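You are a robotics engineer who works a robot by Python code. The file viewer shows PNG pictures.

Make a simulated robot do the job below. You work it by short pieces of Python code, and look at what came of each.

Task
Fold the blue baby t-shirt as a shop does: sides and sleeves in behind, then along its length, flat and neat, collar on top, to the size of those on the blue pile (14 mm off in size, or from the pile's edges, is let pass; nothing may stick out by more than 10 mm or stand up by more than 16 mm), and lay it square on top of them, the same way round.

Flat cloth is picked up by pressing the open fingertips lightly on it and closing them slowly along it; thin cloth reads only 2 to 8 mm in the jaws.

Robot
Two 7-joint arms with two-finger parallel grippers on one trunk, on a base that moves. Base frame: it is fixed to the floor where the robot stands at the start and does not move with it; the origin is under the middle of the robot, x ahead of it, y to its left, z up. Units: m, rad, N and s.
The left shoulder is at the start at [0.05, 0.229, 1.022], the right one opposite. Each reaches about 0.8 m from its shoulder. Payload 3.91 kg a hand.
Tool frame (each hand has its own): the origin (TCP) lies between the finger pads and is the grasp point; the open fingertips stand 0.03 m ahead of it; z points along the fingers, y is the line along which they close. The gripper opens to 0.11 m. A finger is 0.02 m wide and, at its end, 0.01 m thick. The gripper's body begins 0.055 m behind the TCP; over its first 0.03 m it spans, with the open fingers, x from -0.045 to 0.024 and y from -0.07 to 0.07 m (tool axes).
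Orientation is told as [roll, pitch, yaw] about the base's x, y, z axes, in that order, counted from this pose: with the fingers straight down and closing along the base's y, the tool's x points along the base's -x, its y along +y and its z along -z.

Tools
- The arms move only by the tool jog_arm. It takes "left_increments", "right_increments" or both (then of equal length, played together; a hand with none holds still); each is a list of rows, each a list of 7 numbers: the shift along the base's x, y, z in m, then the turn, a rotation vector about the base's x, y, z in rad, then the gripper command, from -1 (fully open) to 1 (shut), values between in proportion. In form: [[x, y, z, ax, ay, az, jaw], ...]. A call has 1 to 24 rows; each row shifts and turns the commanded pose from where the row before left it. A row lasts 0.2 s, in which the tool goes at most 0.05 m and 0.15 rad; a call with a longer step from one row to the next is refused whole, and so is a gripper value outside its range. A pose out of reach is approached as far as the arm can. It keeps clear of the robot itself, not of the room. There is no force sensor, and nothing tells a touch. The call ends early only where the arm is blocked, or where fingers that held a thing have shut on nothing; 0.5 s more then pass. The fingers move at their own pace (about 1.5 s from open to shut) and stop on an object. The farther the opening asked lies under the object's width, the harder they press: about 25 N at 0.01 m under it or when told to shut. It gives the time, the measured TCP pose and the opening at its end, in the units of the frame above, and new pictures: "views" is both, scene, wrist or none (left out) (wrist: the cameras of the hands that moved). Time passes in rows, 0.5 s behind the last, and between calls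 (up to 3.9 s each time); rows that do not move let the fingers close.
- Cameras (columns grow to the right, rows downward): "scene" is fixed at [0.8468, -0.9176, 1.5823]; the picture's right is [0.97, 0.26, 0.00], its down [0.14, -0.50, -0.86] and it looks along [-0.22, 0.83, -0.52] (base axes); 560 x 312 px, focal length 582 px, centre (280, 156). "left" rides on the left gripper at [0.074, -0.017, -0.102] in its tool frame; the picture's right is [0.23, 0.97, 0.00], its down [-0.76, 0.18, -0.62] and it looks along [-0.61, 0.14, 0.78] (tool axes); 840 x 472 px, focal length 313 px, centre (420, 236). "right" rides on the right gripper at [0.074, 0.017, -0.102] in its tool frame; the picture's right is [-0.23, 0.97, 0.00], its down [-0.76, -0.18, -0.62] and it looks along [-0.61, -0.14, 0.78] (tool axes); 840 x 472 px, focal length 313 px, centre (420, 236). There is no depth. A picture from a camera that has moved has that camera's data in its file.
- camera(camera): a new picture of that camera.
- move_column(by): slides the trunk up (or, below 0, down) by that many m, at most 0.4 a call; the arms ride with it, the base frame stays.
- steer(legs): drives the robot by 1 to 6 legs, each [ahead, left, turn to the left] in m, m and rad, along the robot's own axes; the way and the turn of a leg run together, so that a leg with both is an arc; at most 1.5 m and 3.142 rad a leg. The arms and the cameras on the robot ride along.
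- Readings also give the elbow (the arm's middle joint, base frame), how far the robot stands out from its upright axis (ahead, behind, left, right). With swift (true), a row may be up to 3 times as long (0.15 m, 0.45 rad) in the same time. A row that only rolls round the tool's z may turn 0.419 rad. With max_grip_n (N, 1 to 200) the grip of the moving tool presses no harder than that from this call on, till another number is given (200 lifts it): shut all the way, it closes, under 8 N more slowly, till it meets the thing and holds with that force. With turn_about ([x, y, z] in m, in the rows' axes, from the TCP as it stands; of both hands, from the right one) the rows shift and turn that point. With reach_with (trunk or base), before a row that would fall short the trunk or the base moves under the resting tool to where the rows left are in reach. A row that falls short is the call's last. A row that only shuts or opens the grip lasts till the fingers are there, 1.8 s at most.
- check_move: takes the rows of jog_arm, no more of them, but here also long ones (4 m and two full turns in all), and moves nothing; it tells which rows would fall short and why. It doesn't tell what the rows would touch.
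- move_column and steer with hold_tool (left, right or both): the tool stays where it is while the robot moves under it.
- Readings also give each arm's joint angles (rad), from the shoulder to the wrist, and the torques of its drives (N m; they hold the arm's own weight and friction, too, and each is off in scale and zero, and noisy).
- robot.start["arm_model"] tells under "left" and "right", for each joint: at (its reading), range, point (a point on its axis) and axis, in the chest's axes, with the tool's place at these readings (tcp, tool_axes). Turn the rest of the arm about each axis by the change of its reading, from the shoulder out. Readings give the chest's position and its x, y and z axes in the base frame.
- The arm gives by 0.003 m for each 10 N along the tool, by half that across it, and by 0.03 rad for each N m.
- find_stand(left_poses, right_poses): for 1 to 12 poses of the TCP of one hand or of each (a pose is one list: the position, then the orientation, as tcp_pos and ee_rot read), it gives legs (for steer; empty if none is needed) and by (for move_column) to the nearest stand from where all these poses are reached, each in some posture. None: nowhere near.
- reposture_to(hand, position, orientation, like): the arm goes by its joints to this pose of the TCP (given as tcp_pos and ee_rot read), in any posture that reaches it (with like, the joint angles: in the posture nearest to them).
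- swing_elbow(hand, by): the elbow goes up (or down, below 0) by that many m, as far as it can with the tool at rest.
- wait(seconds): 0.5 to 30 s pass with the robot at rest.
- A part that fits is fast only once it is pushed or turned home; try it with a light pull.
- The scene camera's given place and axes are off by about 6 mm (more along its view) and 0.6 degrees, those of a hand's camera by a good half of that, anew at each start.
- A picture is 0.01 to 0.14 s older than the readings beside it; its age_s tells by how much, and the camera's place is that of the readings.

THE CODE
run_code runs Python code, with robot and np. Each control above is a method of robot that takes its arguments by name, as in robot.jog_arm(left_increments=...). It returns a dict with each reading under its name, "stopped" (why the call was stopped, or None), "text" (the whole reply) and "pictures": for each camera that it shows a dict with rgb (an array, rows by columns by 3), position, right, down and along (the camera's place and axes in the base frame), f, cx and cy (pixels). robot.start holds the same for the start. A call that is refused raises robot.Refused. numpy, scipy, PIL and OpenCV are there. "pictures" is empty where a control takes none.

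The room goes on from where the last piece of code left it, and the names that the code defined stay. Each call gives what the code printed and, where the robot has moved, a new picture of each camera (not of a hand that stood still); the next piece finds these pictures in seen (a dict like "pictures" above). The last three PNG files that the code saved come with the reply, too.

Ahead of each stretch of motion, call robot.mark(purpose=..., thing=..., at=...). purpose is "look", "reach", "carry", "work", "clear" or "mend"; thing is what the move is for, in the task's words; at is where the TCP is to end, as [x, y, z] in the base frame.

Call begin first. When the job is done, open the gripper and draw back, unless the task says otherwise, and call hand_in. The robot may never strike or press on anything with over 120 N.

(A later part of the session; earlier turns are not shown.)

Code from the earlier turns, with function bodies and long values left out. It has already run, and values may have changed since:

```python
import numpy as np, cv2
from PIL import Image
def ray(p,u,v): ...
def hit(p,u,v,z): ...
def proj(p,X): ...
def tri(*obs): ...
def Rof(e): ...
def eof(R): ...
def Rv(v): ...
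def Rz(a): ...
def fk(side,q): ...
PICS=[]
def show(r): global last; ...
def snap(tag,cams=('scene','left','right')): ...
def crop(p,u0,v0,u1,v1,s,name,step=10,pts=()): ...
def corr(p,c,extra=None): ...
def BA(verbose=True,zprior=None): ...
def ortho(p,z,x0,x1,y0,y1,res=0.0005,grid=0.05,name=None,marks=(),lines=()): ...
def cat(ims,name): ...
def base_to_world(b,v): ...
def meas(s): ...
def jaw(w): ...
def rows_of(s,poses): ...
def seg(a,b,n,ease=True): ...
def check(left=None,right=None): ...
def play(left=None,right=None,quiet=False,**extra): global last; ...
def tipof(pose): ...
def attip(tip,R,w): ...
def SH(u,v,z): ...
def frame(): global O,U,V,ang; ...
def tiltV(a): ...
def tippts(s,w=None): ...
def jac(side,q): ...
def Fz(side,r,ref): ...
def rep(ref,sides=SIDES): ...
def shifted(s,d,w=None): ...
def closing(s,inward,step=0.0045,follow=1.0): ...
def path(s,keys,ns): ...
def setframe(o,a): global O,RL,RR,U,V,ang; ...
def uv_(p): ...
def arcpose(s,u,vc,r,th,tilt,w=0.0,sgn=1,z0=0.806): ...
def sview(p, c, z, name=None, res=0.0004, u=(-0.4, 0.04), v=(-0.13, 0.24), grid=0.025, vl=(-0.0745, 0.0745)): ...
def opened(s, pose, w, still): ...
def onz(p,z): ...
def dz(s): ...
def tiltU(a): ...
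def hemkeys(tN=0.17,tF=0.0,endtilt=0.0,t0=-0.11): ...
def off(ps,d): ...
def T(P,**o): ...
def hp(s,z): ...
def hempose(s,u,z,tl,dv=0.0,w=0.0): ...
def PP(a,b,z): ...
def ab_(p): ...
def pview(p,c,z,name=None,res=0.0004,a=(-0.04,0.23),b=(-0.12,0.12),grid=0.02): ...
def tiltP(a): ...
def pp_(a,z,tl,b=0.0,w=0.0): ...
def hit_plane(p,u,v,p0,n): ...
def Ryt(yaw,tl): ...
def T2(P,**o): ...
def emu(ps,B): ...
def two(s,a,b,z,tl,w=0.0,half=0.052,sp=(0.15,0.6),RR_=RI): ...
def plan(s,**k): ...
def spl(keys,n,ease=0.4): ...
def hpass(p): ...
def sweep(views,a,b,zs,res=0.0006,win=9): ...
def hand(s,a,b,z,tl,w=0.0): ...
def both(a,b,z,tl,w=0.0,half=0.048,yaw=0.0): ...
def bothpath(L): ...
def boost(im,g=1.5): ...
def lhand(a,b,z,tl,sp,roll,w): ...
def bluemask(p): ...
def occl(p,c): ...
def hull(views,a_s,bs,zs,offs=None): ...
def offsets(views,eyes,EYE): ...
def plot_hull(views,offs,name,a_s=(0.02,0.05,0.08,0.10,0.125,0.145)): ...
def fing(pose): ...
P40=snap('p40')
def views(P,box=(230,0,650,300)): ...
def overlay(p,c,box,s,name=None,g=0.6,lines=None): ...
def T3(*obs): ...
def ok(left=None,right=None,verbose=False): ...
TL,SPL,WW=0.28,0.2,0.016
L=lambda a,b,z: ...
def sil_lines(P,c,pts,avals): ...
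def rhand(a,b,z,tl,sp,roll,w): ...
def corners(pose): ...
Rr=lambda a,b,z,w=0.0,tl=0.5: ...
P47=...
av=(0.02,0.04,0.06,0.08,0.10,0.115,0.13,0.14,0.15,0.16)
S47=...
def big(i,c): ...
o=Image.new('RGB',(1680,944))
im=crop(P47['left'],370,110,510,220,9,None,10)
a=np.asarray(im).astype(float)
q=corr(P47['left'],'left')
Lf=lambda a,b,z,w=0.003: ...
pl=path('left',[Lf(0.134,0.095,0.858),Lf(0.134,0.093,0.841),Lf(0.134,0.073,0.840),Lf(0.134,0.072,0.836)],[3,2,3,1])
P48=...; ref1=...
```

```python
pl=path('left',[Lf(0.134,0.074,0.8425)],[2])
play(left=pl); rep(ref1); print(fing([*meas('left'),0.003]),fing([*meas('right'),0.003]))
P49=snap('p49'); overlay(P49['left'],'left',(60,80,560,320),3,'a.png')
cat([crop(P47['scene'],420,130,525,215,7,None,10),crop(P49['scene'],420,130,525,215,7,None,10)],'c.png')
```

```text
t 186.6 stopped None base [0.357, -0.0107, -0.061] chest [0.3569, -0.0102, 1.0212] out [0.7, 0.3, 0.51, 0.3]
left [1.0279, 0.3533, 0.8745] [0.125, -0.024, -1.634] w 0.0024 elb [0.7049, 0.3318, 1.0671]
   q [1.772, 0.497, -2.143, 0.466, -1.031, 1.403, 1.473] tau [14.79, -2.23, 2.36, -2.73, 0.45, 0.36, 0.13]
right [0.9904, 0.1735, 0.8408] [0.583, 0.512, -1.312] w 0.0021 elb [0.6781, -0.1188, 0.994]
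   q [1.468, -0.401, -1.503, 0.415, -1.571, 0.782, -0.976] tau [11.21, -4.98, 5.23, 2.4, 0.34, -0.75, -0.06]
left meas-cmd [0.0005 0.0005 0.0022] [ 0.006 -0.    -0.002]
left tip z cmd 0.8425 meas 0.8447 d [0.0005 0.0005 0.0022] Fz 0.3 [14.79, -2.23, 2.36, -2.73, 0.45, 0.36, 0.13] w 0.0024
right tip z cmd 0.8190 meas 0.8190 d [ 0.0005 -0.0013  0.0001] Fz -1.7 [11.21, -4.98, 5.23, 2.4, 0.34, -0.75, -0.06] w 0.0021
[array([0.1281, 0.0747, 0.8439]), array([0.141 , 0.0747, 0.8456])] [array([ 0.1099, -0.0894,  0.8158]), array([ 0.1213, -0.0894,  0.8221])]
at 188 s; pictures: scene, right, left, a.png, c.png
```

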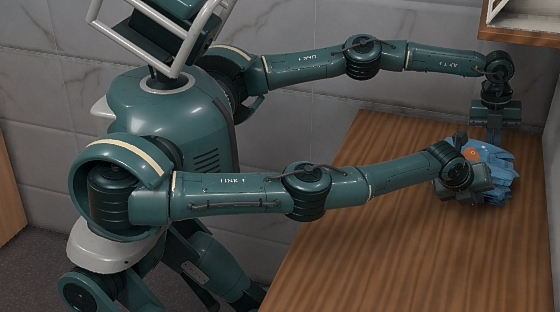

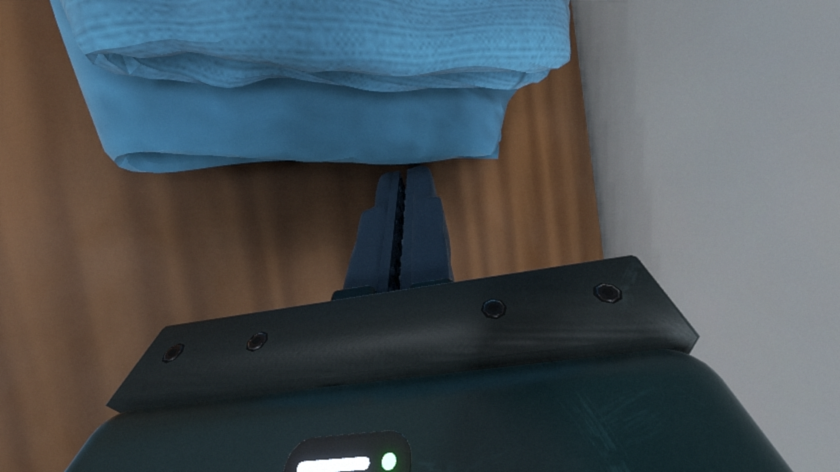

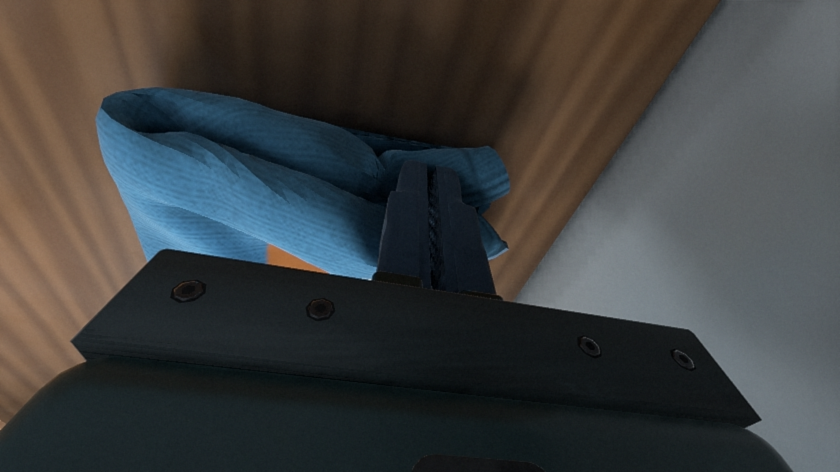

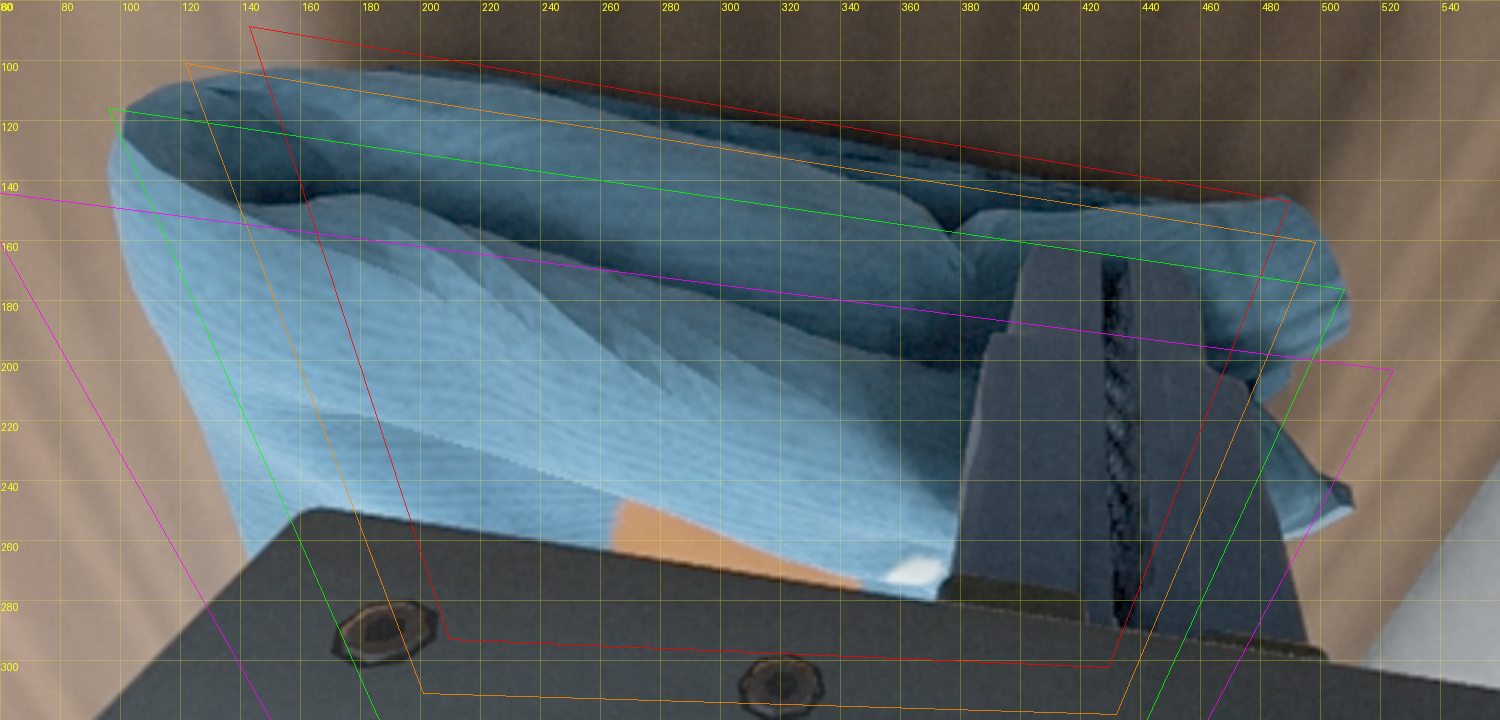

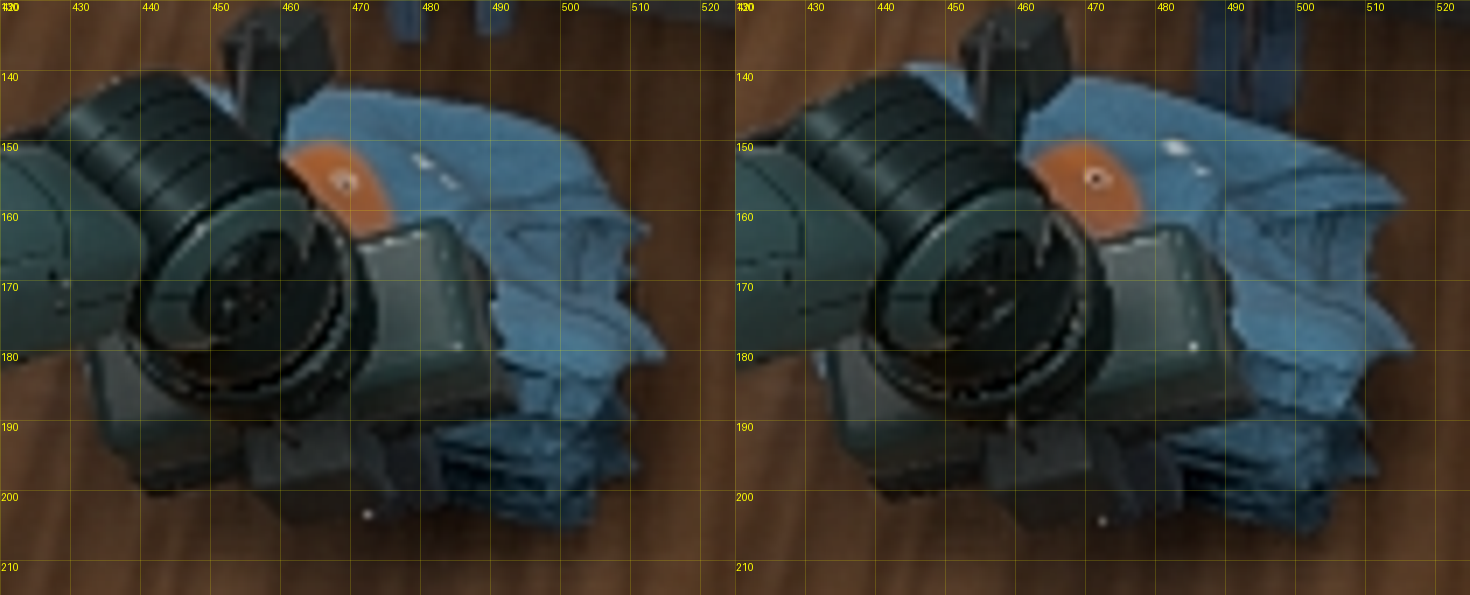

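```python
P50=snap('p50')
print(np.abs(P50['right']['rgb'].astype(float)-P49['right']['rgb']).mean(), np.abs(P50['left']['rgb'].astype(float)-P49['left']['rgb']).mean())
for P in (P47,P48,P49,P50): print(P['right'].get('age_s'),ab_(corr(P['right'],'right')['position']))
ims=[overlay(P['right'],'right',(0,0,640,220),2,None) for P in (P47,P48,P50)]
Image.fromarray(np.vstack([np.asarray(i) for i in ims])).save('a.png')
overlay(P50['left'],'left',(60,60,560,320),3,'b.png')
Image.fromarray(P50['scene']['rgb'][110:230,400:540]).resize((1120,960),Image.BICUBIC).save('c.png')
```

```text
7.724713310465429 7.832116794457896
0.05 [ 0.0592 -0.102   0.9608]
0.033 [ 0.0625 -0.1063  0.96  ]
0.038 [ 0.0601 -0.1037  0.9609]
0.052 [ 0.0599 -0.1035  0.9609]
at 193 s; pictures: a.png, b.png, c.png
```

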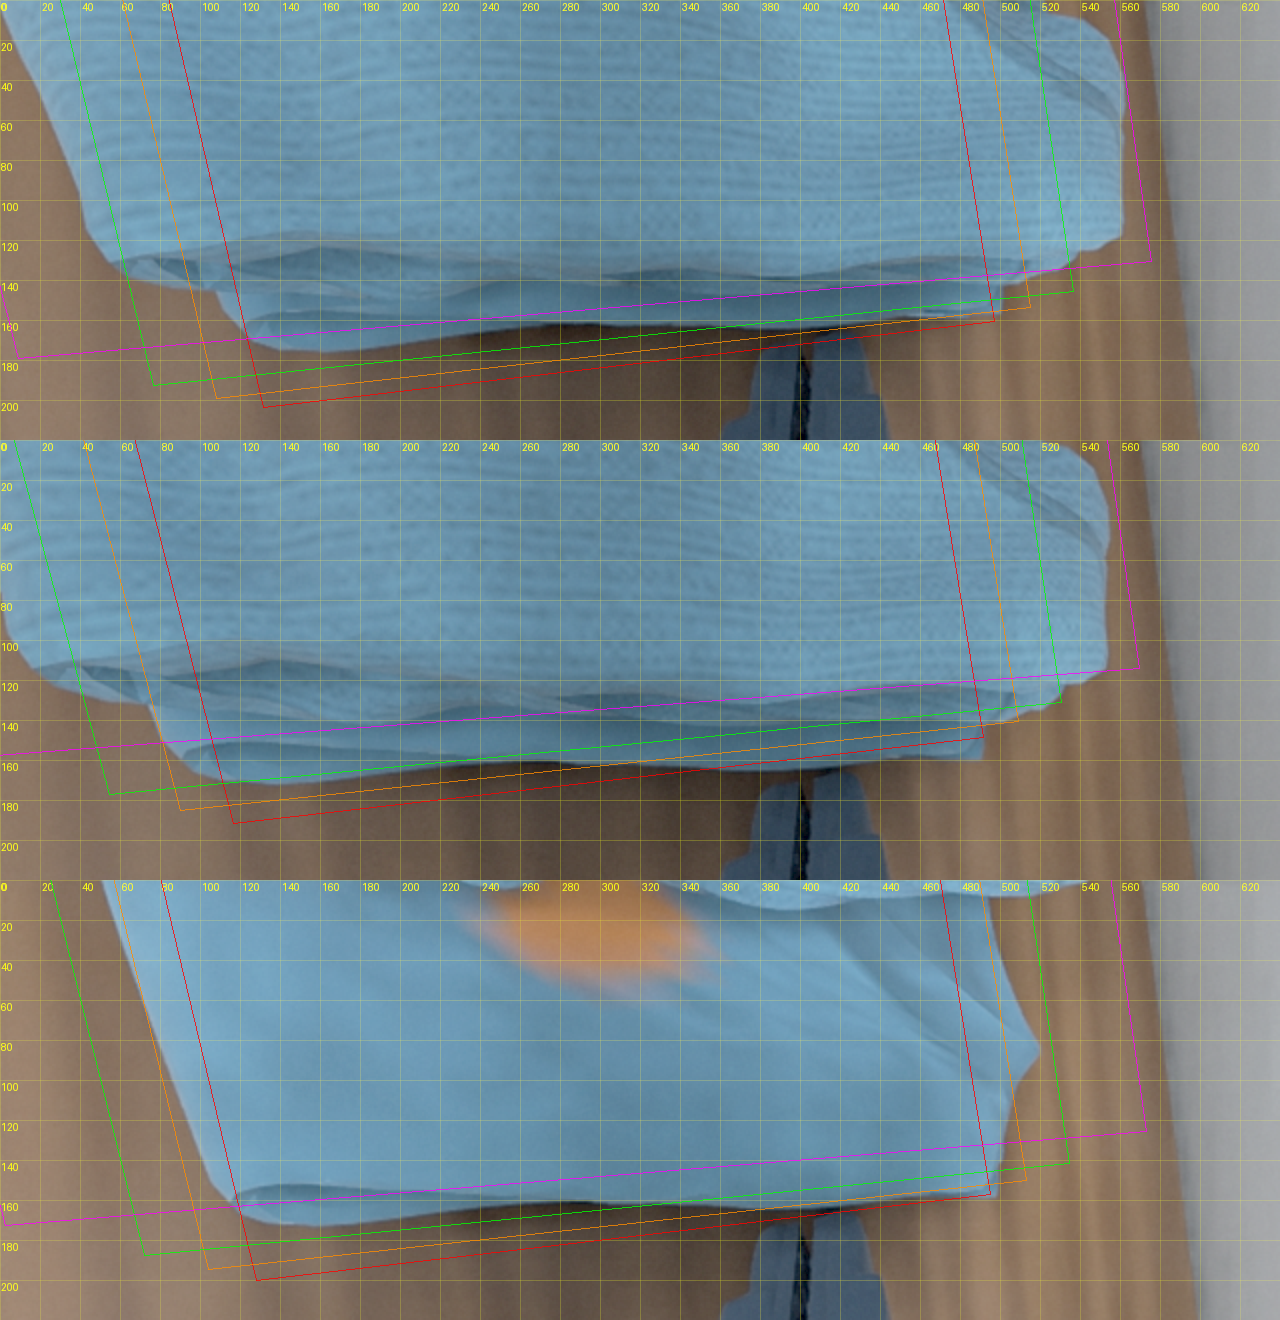

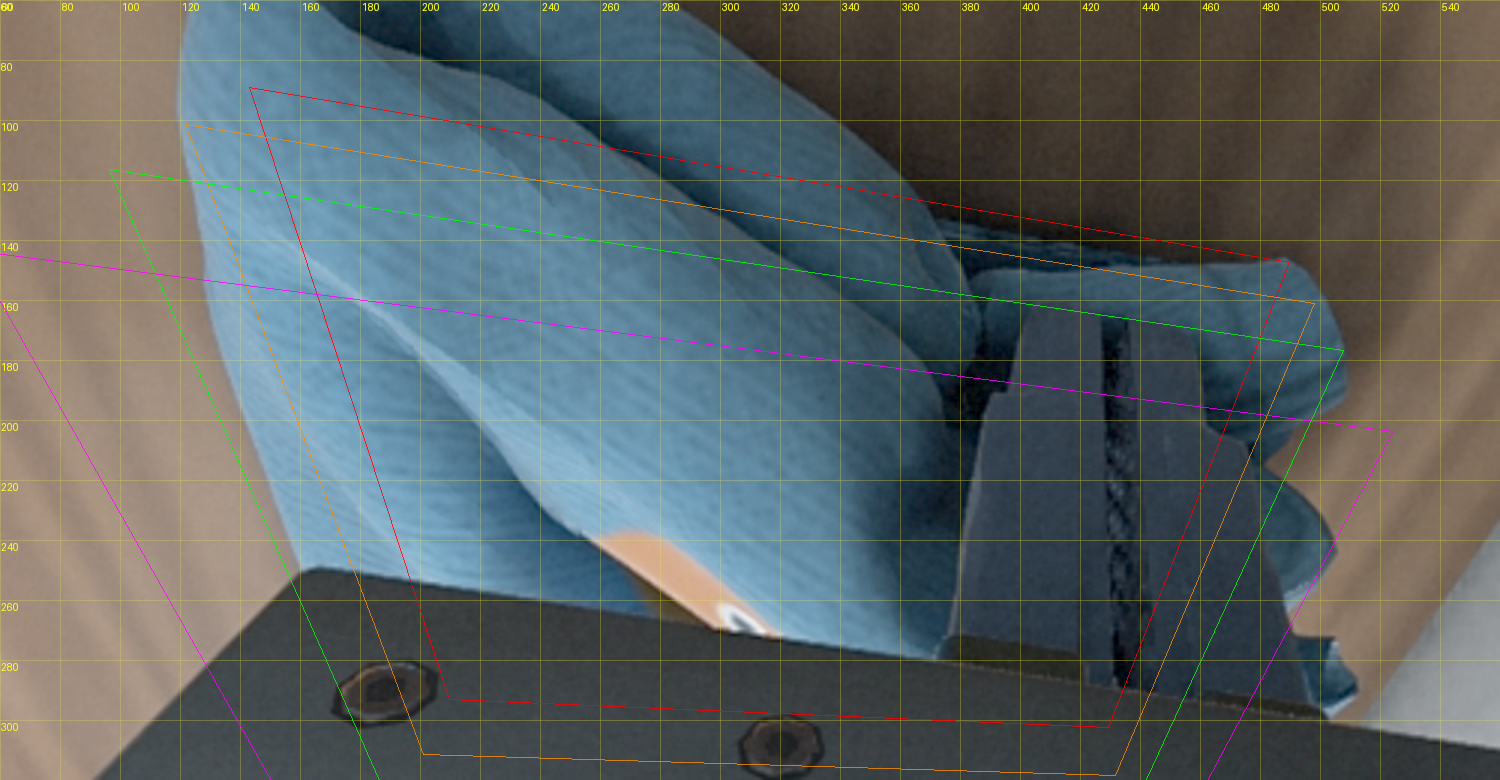

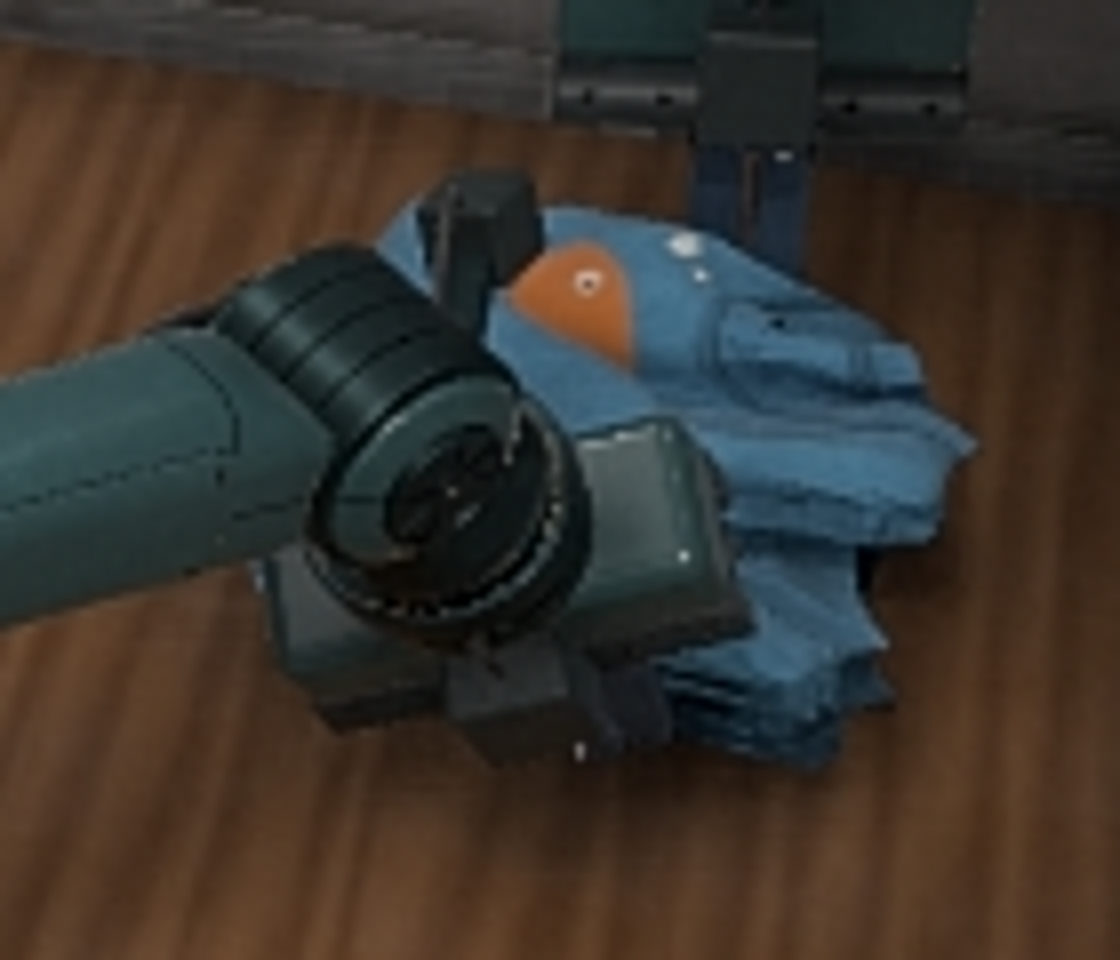

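```python
pr=path('right',[Rr(0.11,-0.115,0.823,0.003),Rr(0.098,-0.118,0.875,0.006,0.55),hand('right',0.06,-0.09,0.99,0.8,0.02)],[1,2,4])
robot.mark(purpose='mend',thing='blue baby t-shirt: stop it sliding, free the pile',at=[float(x) for x in pr[-1][0]])
play(right=pr); rep(ref1)
P51=snap('p51')
Image.fromarray(P51['scene']['rgb'][110:230,400:540]).resize((1120,960),Image.BICUBIC).save('c.png')
Image.fromarray(P51['left']['rgb']).resize((1260,708),Image.BICUBIC).save('a.png')
```

```text
t 195.5 stopped None base [0.3571, -0.0106, -0.061] chest [0.357, -0.01, 1.0211] out [0.7, 0.3, 0.51, 0.3]
left [1.0279, 0.353, 0.8743] [0.126, -0.028, -1.634] w 0.0024 elb [0.7049, 0.3318, 1.0671]
   q [1.772, 0.497, -2.142, 0.464, -1.028, 1.405, 1.471] tau [14.7, -1.64, 1.88, -2.59, 0.26, 0.31, 0.11]
right [0.9278, 0.1773, 1.0073] [0.897, 0.399, -1.166] w 0.0203 elb [0.692, -0.2001, 1.096]
   q [1.822, -0.129, -1.592, 1.159, -1.913, 0.826, -0.326] tau [10.05, 1.58, 8.9, -2.92, -0.2, -0.46, -0.04]
right meas-cmd [-0.0012  0.001   0.    ] [-0.004 -0.004  0.005]
left tip z cmd 0.8425 meas 0.8445 d [0.0005 0.0002 0.002 ] Fz 0.9 [14.7, -1.64, 1.88, -2.59, 0.26, 0.31, 0.11] w 0.0024
right tip z cmd 0.9900 meas 0.9901 d [-0.0012  0.001   0.    ] Fz -6.2 [10.05, 1.58, 8.9, -2.92, -0.2, -0.46, -0.04] w 0.0203
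at 196 s; pictures: scene, right, c.png, a.png
```

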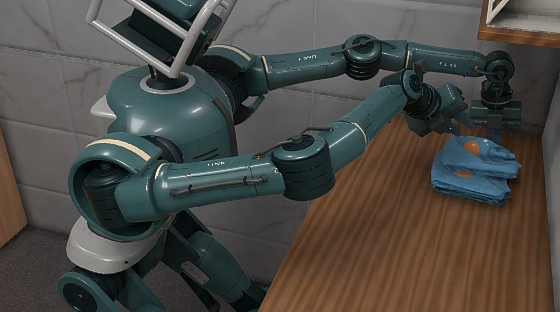

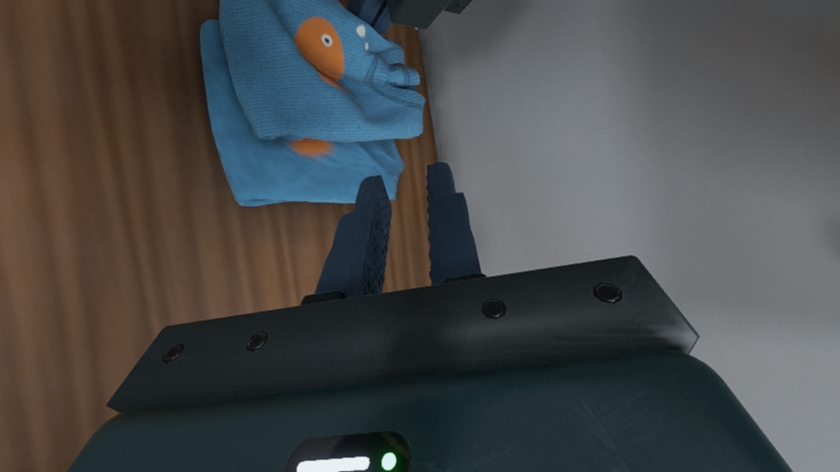

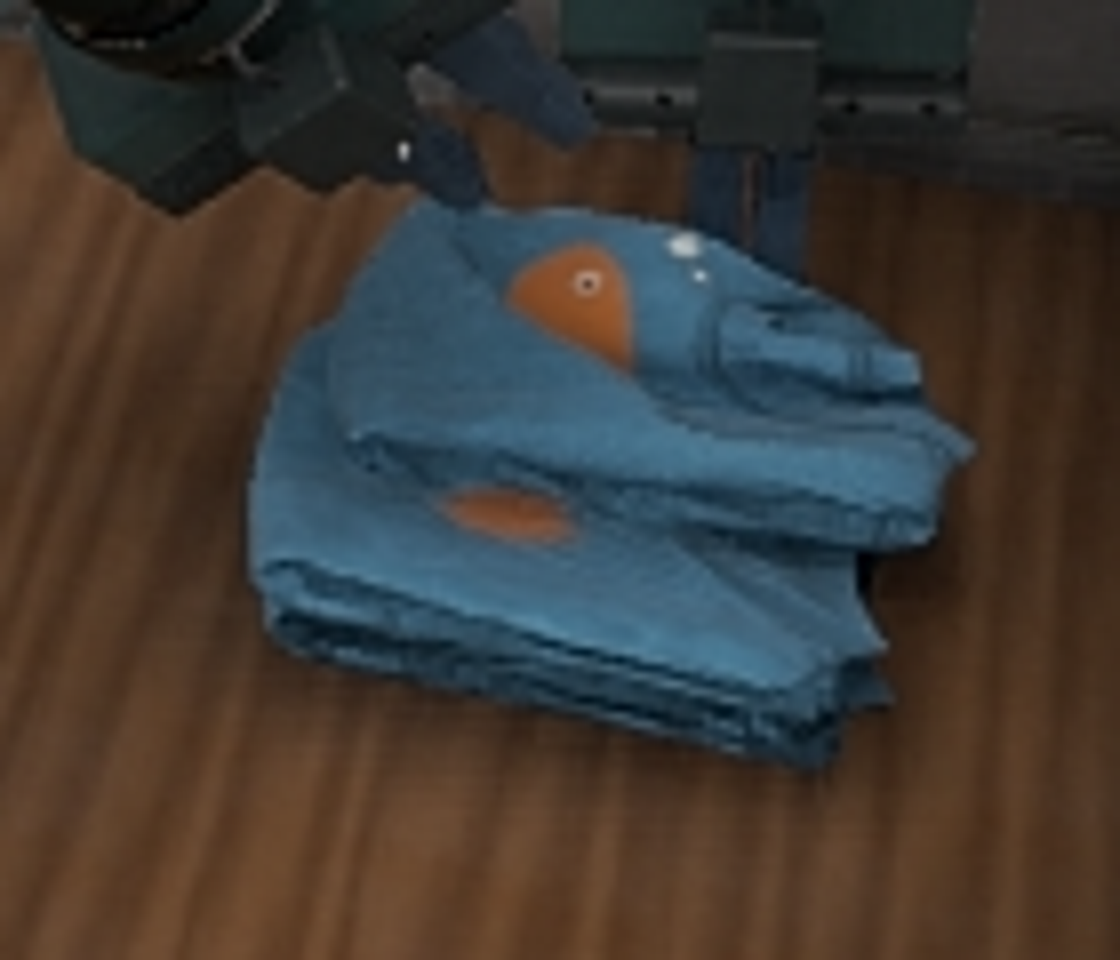

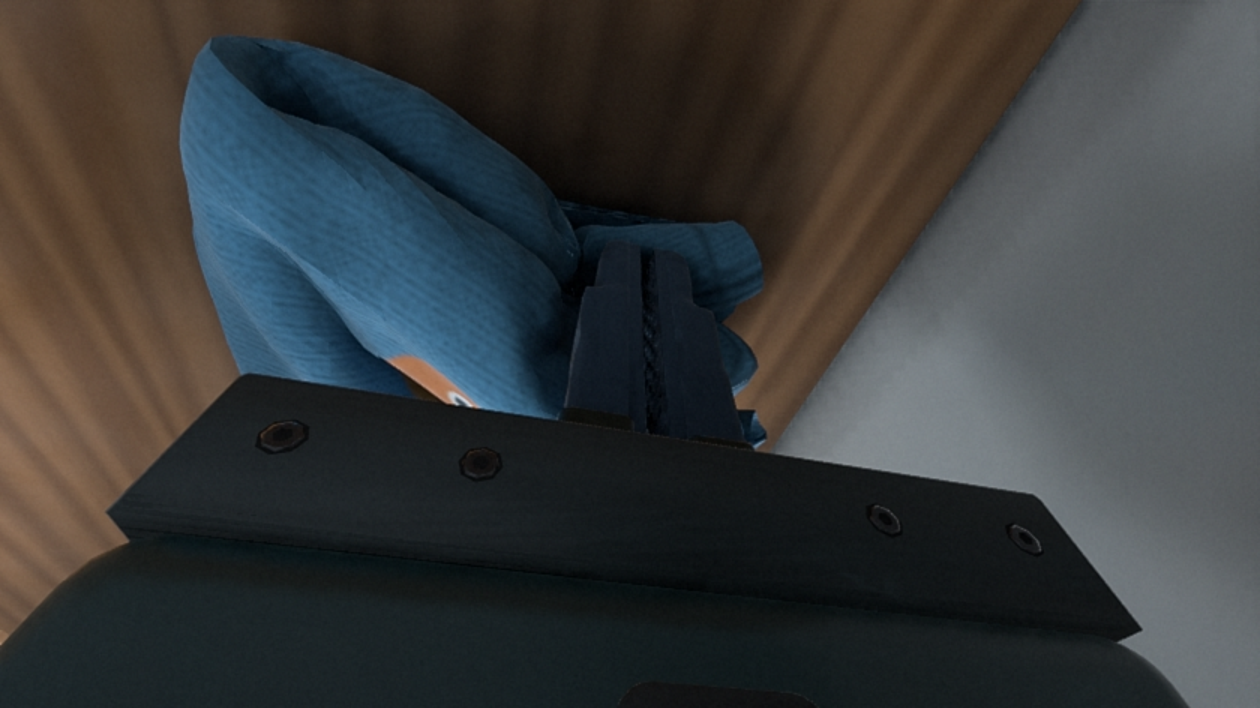

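```python
o=Image.new('RGB',(1680,944))
for k,(i,c) in enumerate(((14,'left'),(14,'right'),(20,'left'),(20,'right'))): o.paste(big(i,c),(840*(k%2),472*(k//2)))
o.save('a.png')
ims=[Image.fromarray(PICS[i][1]['scene']['rgb'][120:312,300:560]).resize((520,384),Image.BICUBIC) for i in (0,5,10,14,19,20)]
o=Image.new('RGB',(1560,768))
for k,im in enumerate(ims): o.paste(im,(520*(k%3),384*(k//3)))
o.save('b.png')
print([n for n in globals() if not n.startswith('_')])
```

```text
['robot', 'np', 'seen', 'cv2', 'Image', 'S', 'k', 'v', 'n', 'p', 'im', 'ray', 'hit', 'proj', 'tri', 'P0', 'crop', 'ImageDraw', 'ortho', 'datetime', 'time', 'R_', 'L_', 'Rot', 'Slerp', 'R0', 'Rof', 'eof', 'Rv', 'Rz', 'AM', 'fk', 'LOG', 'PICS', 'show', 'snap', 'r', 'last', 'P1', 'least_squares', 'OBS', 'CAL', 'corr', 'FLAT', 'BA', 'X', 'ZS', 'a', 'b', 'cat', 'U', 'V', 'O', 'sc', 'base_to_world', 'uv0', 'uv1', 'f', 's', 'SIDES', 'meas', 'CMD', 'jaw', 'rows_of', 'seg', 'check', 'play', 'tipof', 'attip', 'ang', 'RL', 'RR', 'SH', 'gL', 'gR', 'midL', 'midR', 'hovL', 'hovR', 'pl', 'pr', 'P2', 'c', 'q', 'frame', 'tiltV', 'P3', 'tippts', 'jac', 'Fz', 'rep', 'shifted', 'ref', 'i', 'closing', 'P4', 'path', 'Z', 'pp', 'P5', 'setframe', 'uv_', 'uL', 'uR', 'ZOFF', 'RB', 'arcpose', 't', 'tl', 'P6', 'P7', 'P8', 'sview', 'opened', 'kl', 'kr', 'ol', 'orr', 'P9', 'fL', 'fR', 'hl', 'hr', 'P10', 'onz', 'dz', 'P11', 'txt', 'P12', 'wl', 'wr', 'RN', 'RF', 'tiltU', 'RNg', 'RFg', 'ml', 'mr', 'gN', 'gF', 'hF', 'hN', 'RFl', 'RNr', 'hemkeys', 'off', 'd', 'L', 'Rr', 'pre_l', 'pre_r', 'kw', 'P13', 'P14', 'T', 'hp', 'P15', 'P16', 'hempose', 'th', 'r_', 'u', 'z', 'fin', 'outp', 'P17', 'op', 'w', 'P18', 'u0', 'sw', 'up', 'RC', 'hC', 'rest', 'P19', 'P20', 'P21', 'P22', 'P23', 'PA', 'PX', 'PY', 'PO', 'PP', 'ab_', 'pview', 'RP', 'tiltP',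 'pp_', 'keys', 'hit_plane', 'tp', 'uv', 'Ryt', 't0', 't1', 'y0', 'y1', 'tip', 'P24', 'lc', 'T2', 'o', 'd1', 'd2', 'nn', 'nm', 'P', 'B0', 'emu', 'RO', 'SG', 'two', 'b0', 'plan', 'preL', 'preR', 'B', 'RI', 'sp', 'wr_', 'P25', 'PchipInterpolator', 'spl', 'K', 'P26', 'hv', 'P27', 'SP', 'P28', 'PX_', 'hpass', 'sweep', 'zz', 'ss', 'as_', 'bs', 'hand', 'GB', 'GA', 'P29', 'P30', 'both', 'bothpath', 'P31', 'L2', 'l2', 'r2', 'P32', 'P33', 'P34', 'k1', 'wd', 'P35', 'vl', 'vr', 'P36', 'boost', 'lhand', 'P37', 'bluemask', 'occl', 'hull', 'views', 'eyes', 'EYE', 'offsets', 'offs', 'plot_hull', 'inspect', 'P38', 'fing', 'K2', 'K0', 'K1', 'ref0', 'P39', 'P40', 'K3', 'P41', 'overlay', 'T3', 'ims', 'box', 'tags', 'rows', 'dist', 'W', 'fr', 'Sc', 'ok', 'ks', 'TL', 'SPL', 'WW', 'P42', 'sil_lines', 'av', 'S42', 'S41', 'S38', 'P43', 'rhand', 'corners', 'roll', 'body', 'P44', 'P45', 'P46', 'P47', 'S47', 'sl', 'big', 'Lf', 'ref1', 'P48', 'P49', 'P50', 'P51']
at 196 s; pictures: a.png, b.png
```

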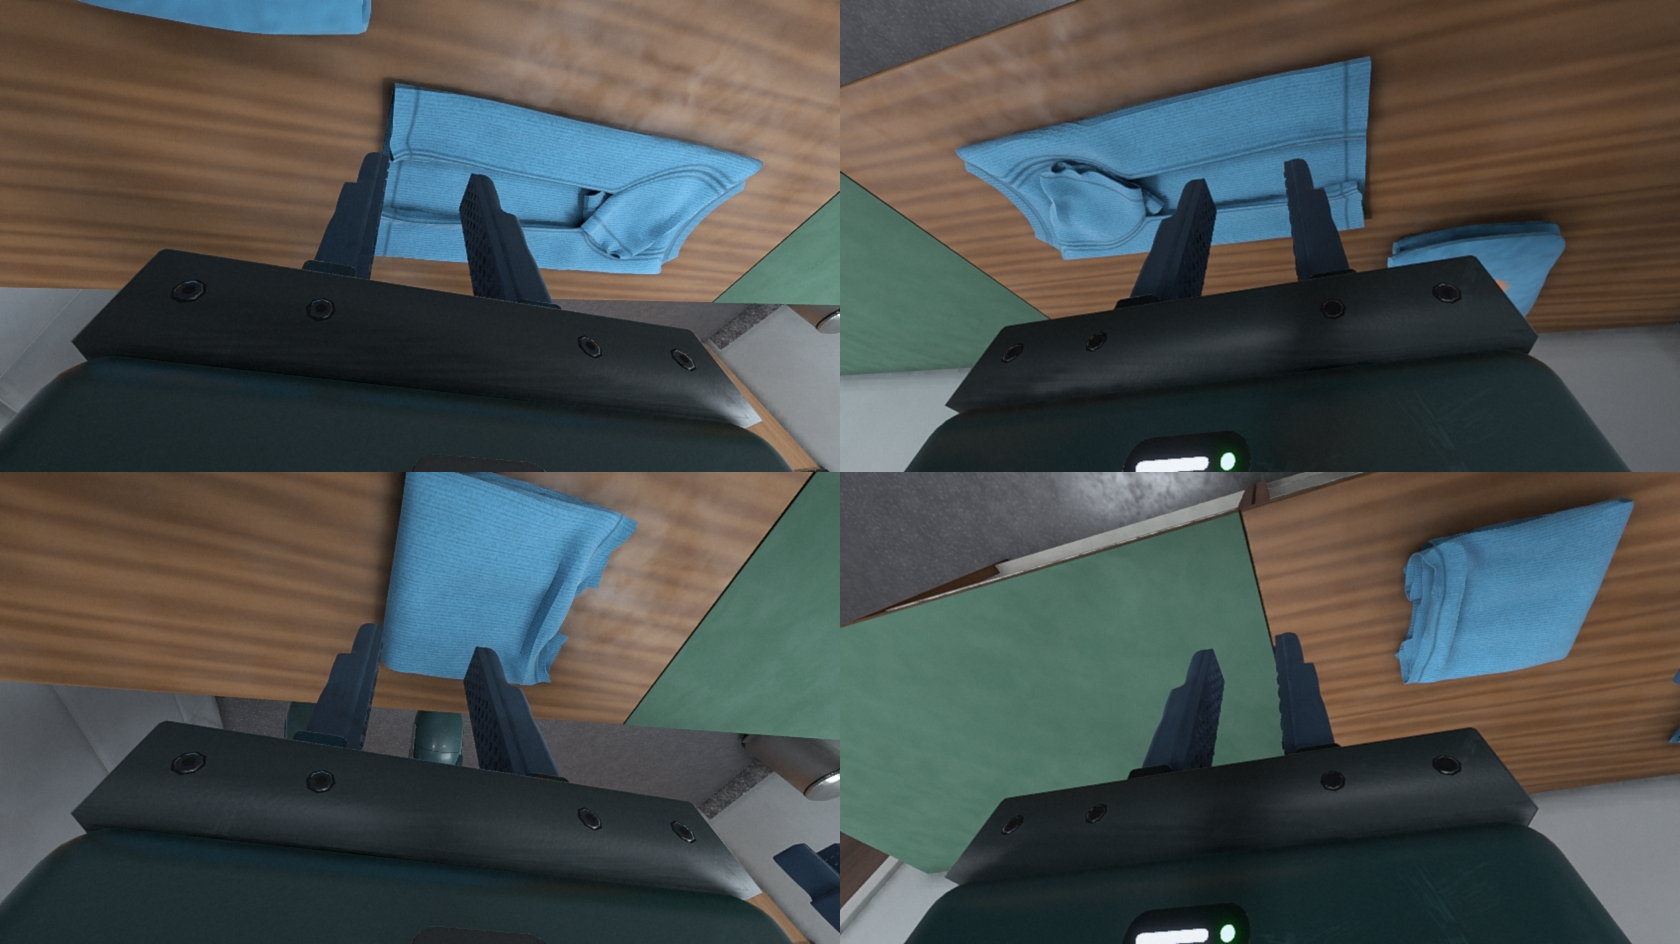

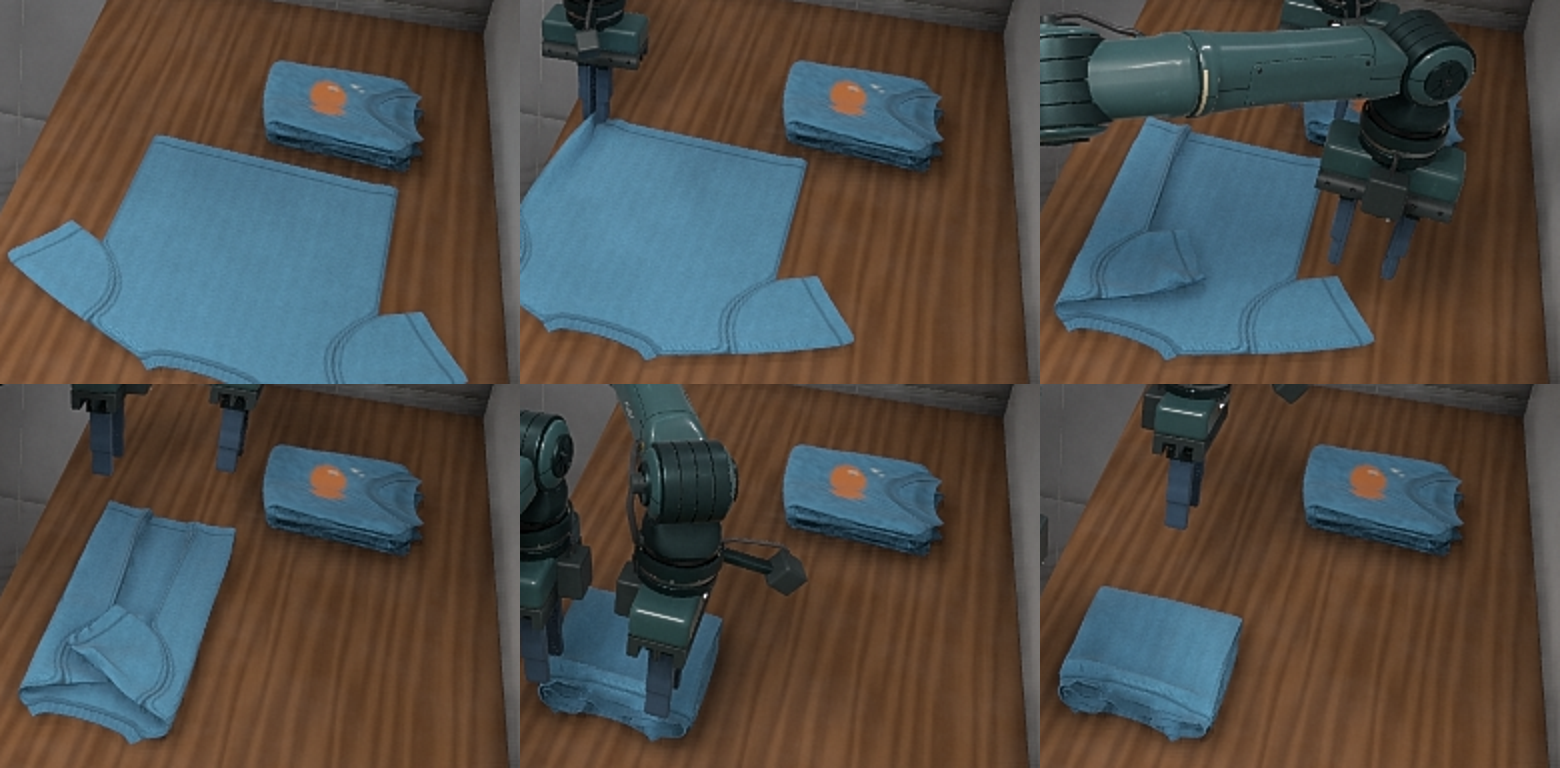

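```python
def enh(p,box,s,hi=150,g=0.7,step=10):
    im=crop(p,*box,s,None,step); a=np.asarray(im).astype(float); return Image.fromarray((255*np.clip(a/hi,0,1)**g).astype(np.uint8))
def avg(c,n=6):
    fr=[robot.camera(camera=c)['pictures'][c] for _ in range(n)]
    d=dict(fr[-1]); d['rgb']=np.mean([f['rgb'] for f in fr],0).round().astype(np.uint8); return d
LA=avg('left'); RA=avg('right')
cat([enh(LA,(360,130,530,310),5,110,0.8,0),enh(P40['left'],(520,80,640,200),6,130,0.8,0)],'a.png')
cat([pview(RA,'right',0.858,None,0.0004,(-0.04,0.24),(-0.11,0.15)),pview(RA,'right',0.828,None,0.0004,(-0.04,0.24),(-0.11,0.15))],'b.png')
print(np.abs(RA['rgb'].astype(float)-P51['right']['rgb']).mean())
```

```text
2.0548400928167876
at 196 s; pictures: a.png, b.png
```

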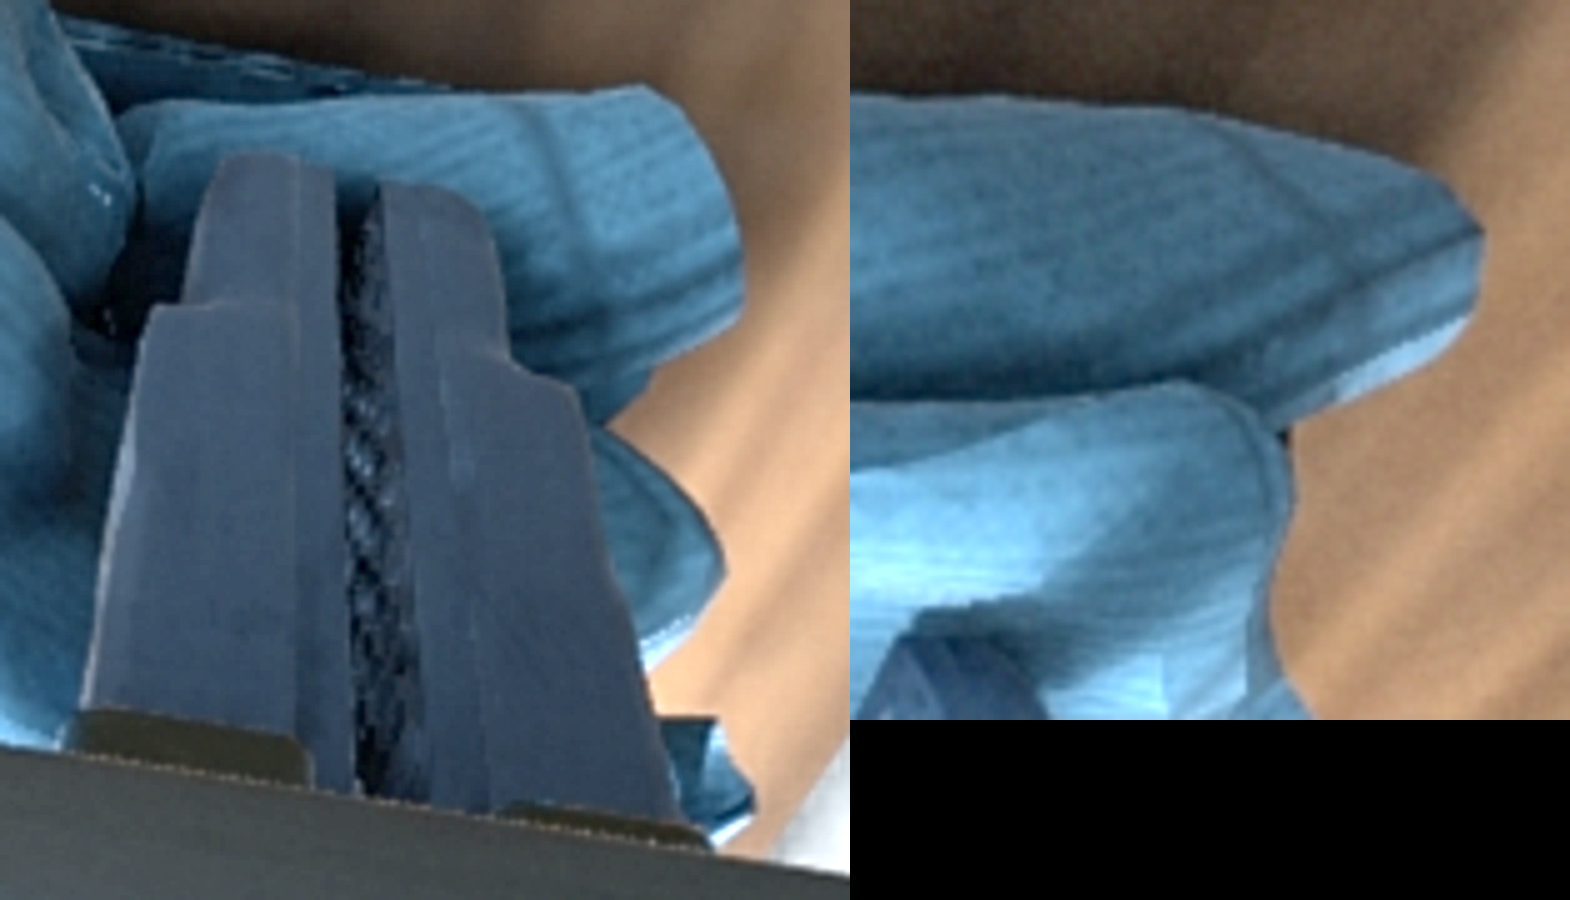

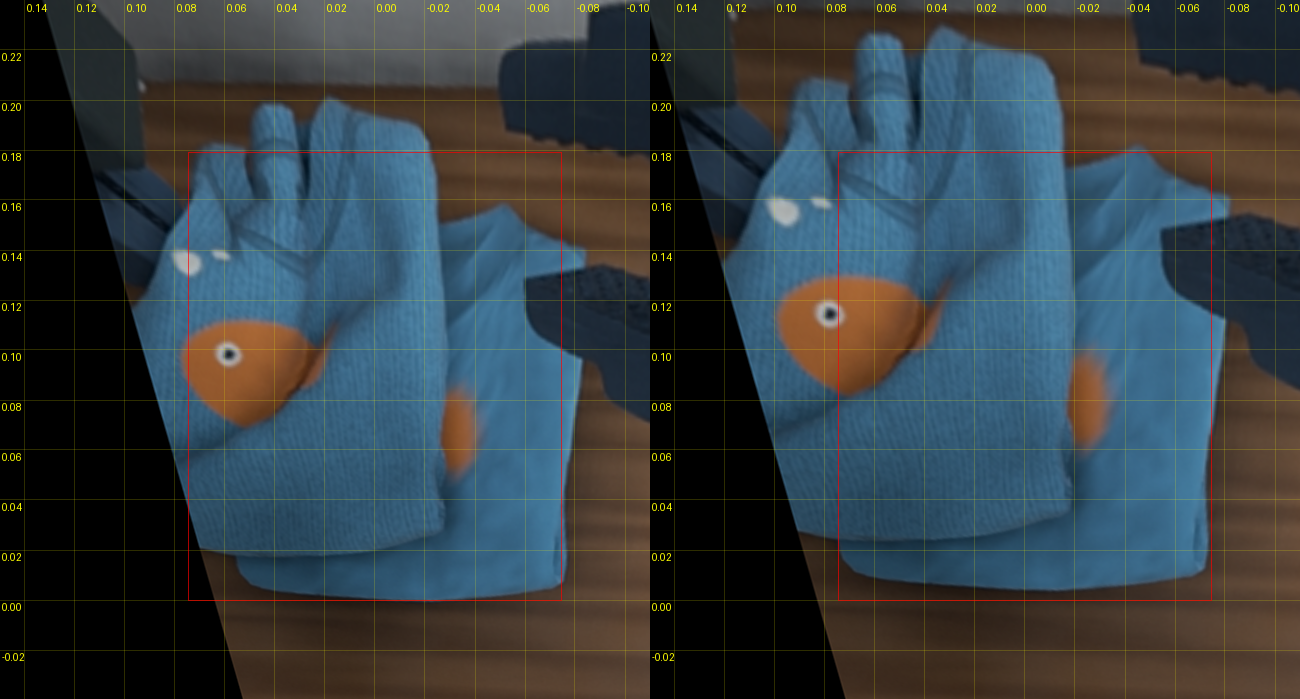

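```python
pl=path('left',[Lf(0.134,0.059,0.8430)],[4])
robot.mark(purpose='mend',thing='blue baby t-shirt: tuck the side flap in',at=[float(x) for x in pl[-1][0]])
play(left=pl); rep(ref1,['left']); print(fing([*meas('left'),0.003]))
P52=snap('p52')
cat([enh(LA,(360,100,540,310),4,110,0.8,20),enh(P52['left'],(360,100,540,310),4,110,0.8,20)],'a.png')
cat([pview(RA,'right',0.828,None,0.0004,(-0.04,0.24),(-0.11,0.15)),pview(P52['right'],'right',0.828,None,0.0004,(-0.04,0.24),(-0.11,0.15))],'b.png')
```

```text
t 197.3 stopped None base [0.357, -0.0106, -0.061] chest [0.357, -0.0101, 1.0211] out [0.7, 0.3, 0.49, 0.3]
left [1.0264, 0.3369, 0.8743] [0.122, -0.03, -1.634] w 0.0028 elb [0.7031, 0.334, 1.0719]
   q [1.792, 0.506, -2.145, 0.545, -1.038, 1.386, 1.531] tau [14.99, -1.15, 2.02, -3.07, 0.09, 0.05, 0.14]
right [0.9279, 0.1772, 1.0069] [0.897, 0.399, -1.166] w 0.0203 elb [0.692, -0.2001, 1.096]
   q [1.82, -0.129, -1.592, 1.157, -1.913, 0.826, -0.326] tau [10.27, 2.73, 8.93, -2.38, -0.21, -0.47, 0.07]
left meas-cmd [-0.0001 -0.0009  0.0015] [-0.     0.003 -0.002]
left tip z cmd 0.8430 meas 0.8445 d [-0.0001 -0.0009  0.0015] Fz 0.2 [14.99, -1.15, 2.02, -3.07, 0.09, 0.05, 0.14] w 0.0028
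[array([0.1274, 0.0581, 0.8437]), array([0.1403, 0.0581, 0.8453])]
at 197 s; pictures: scene, left, a.png, b.png
```

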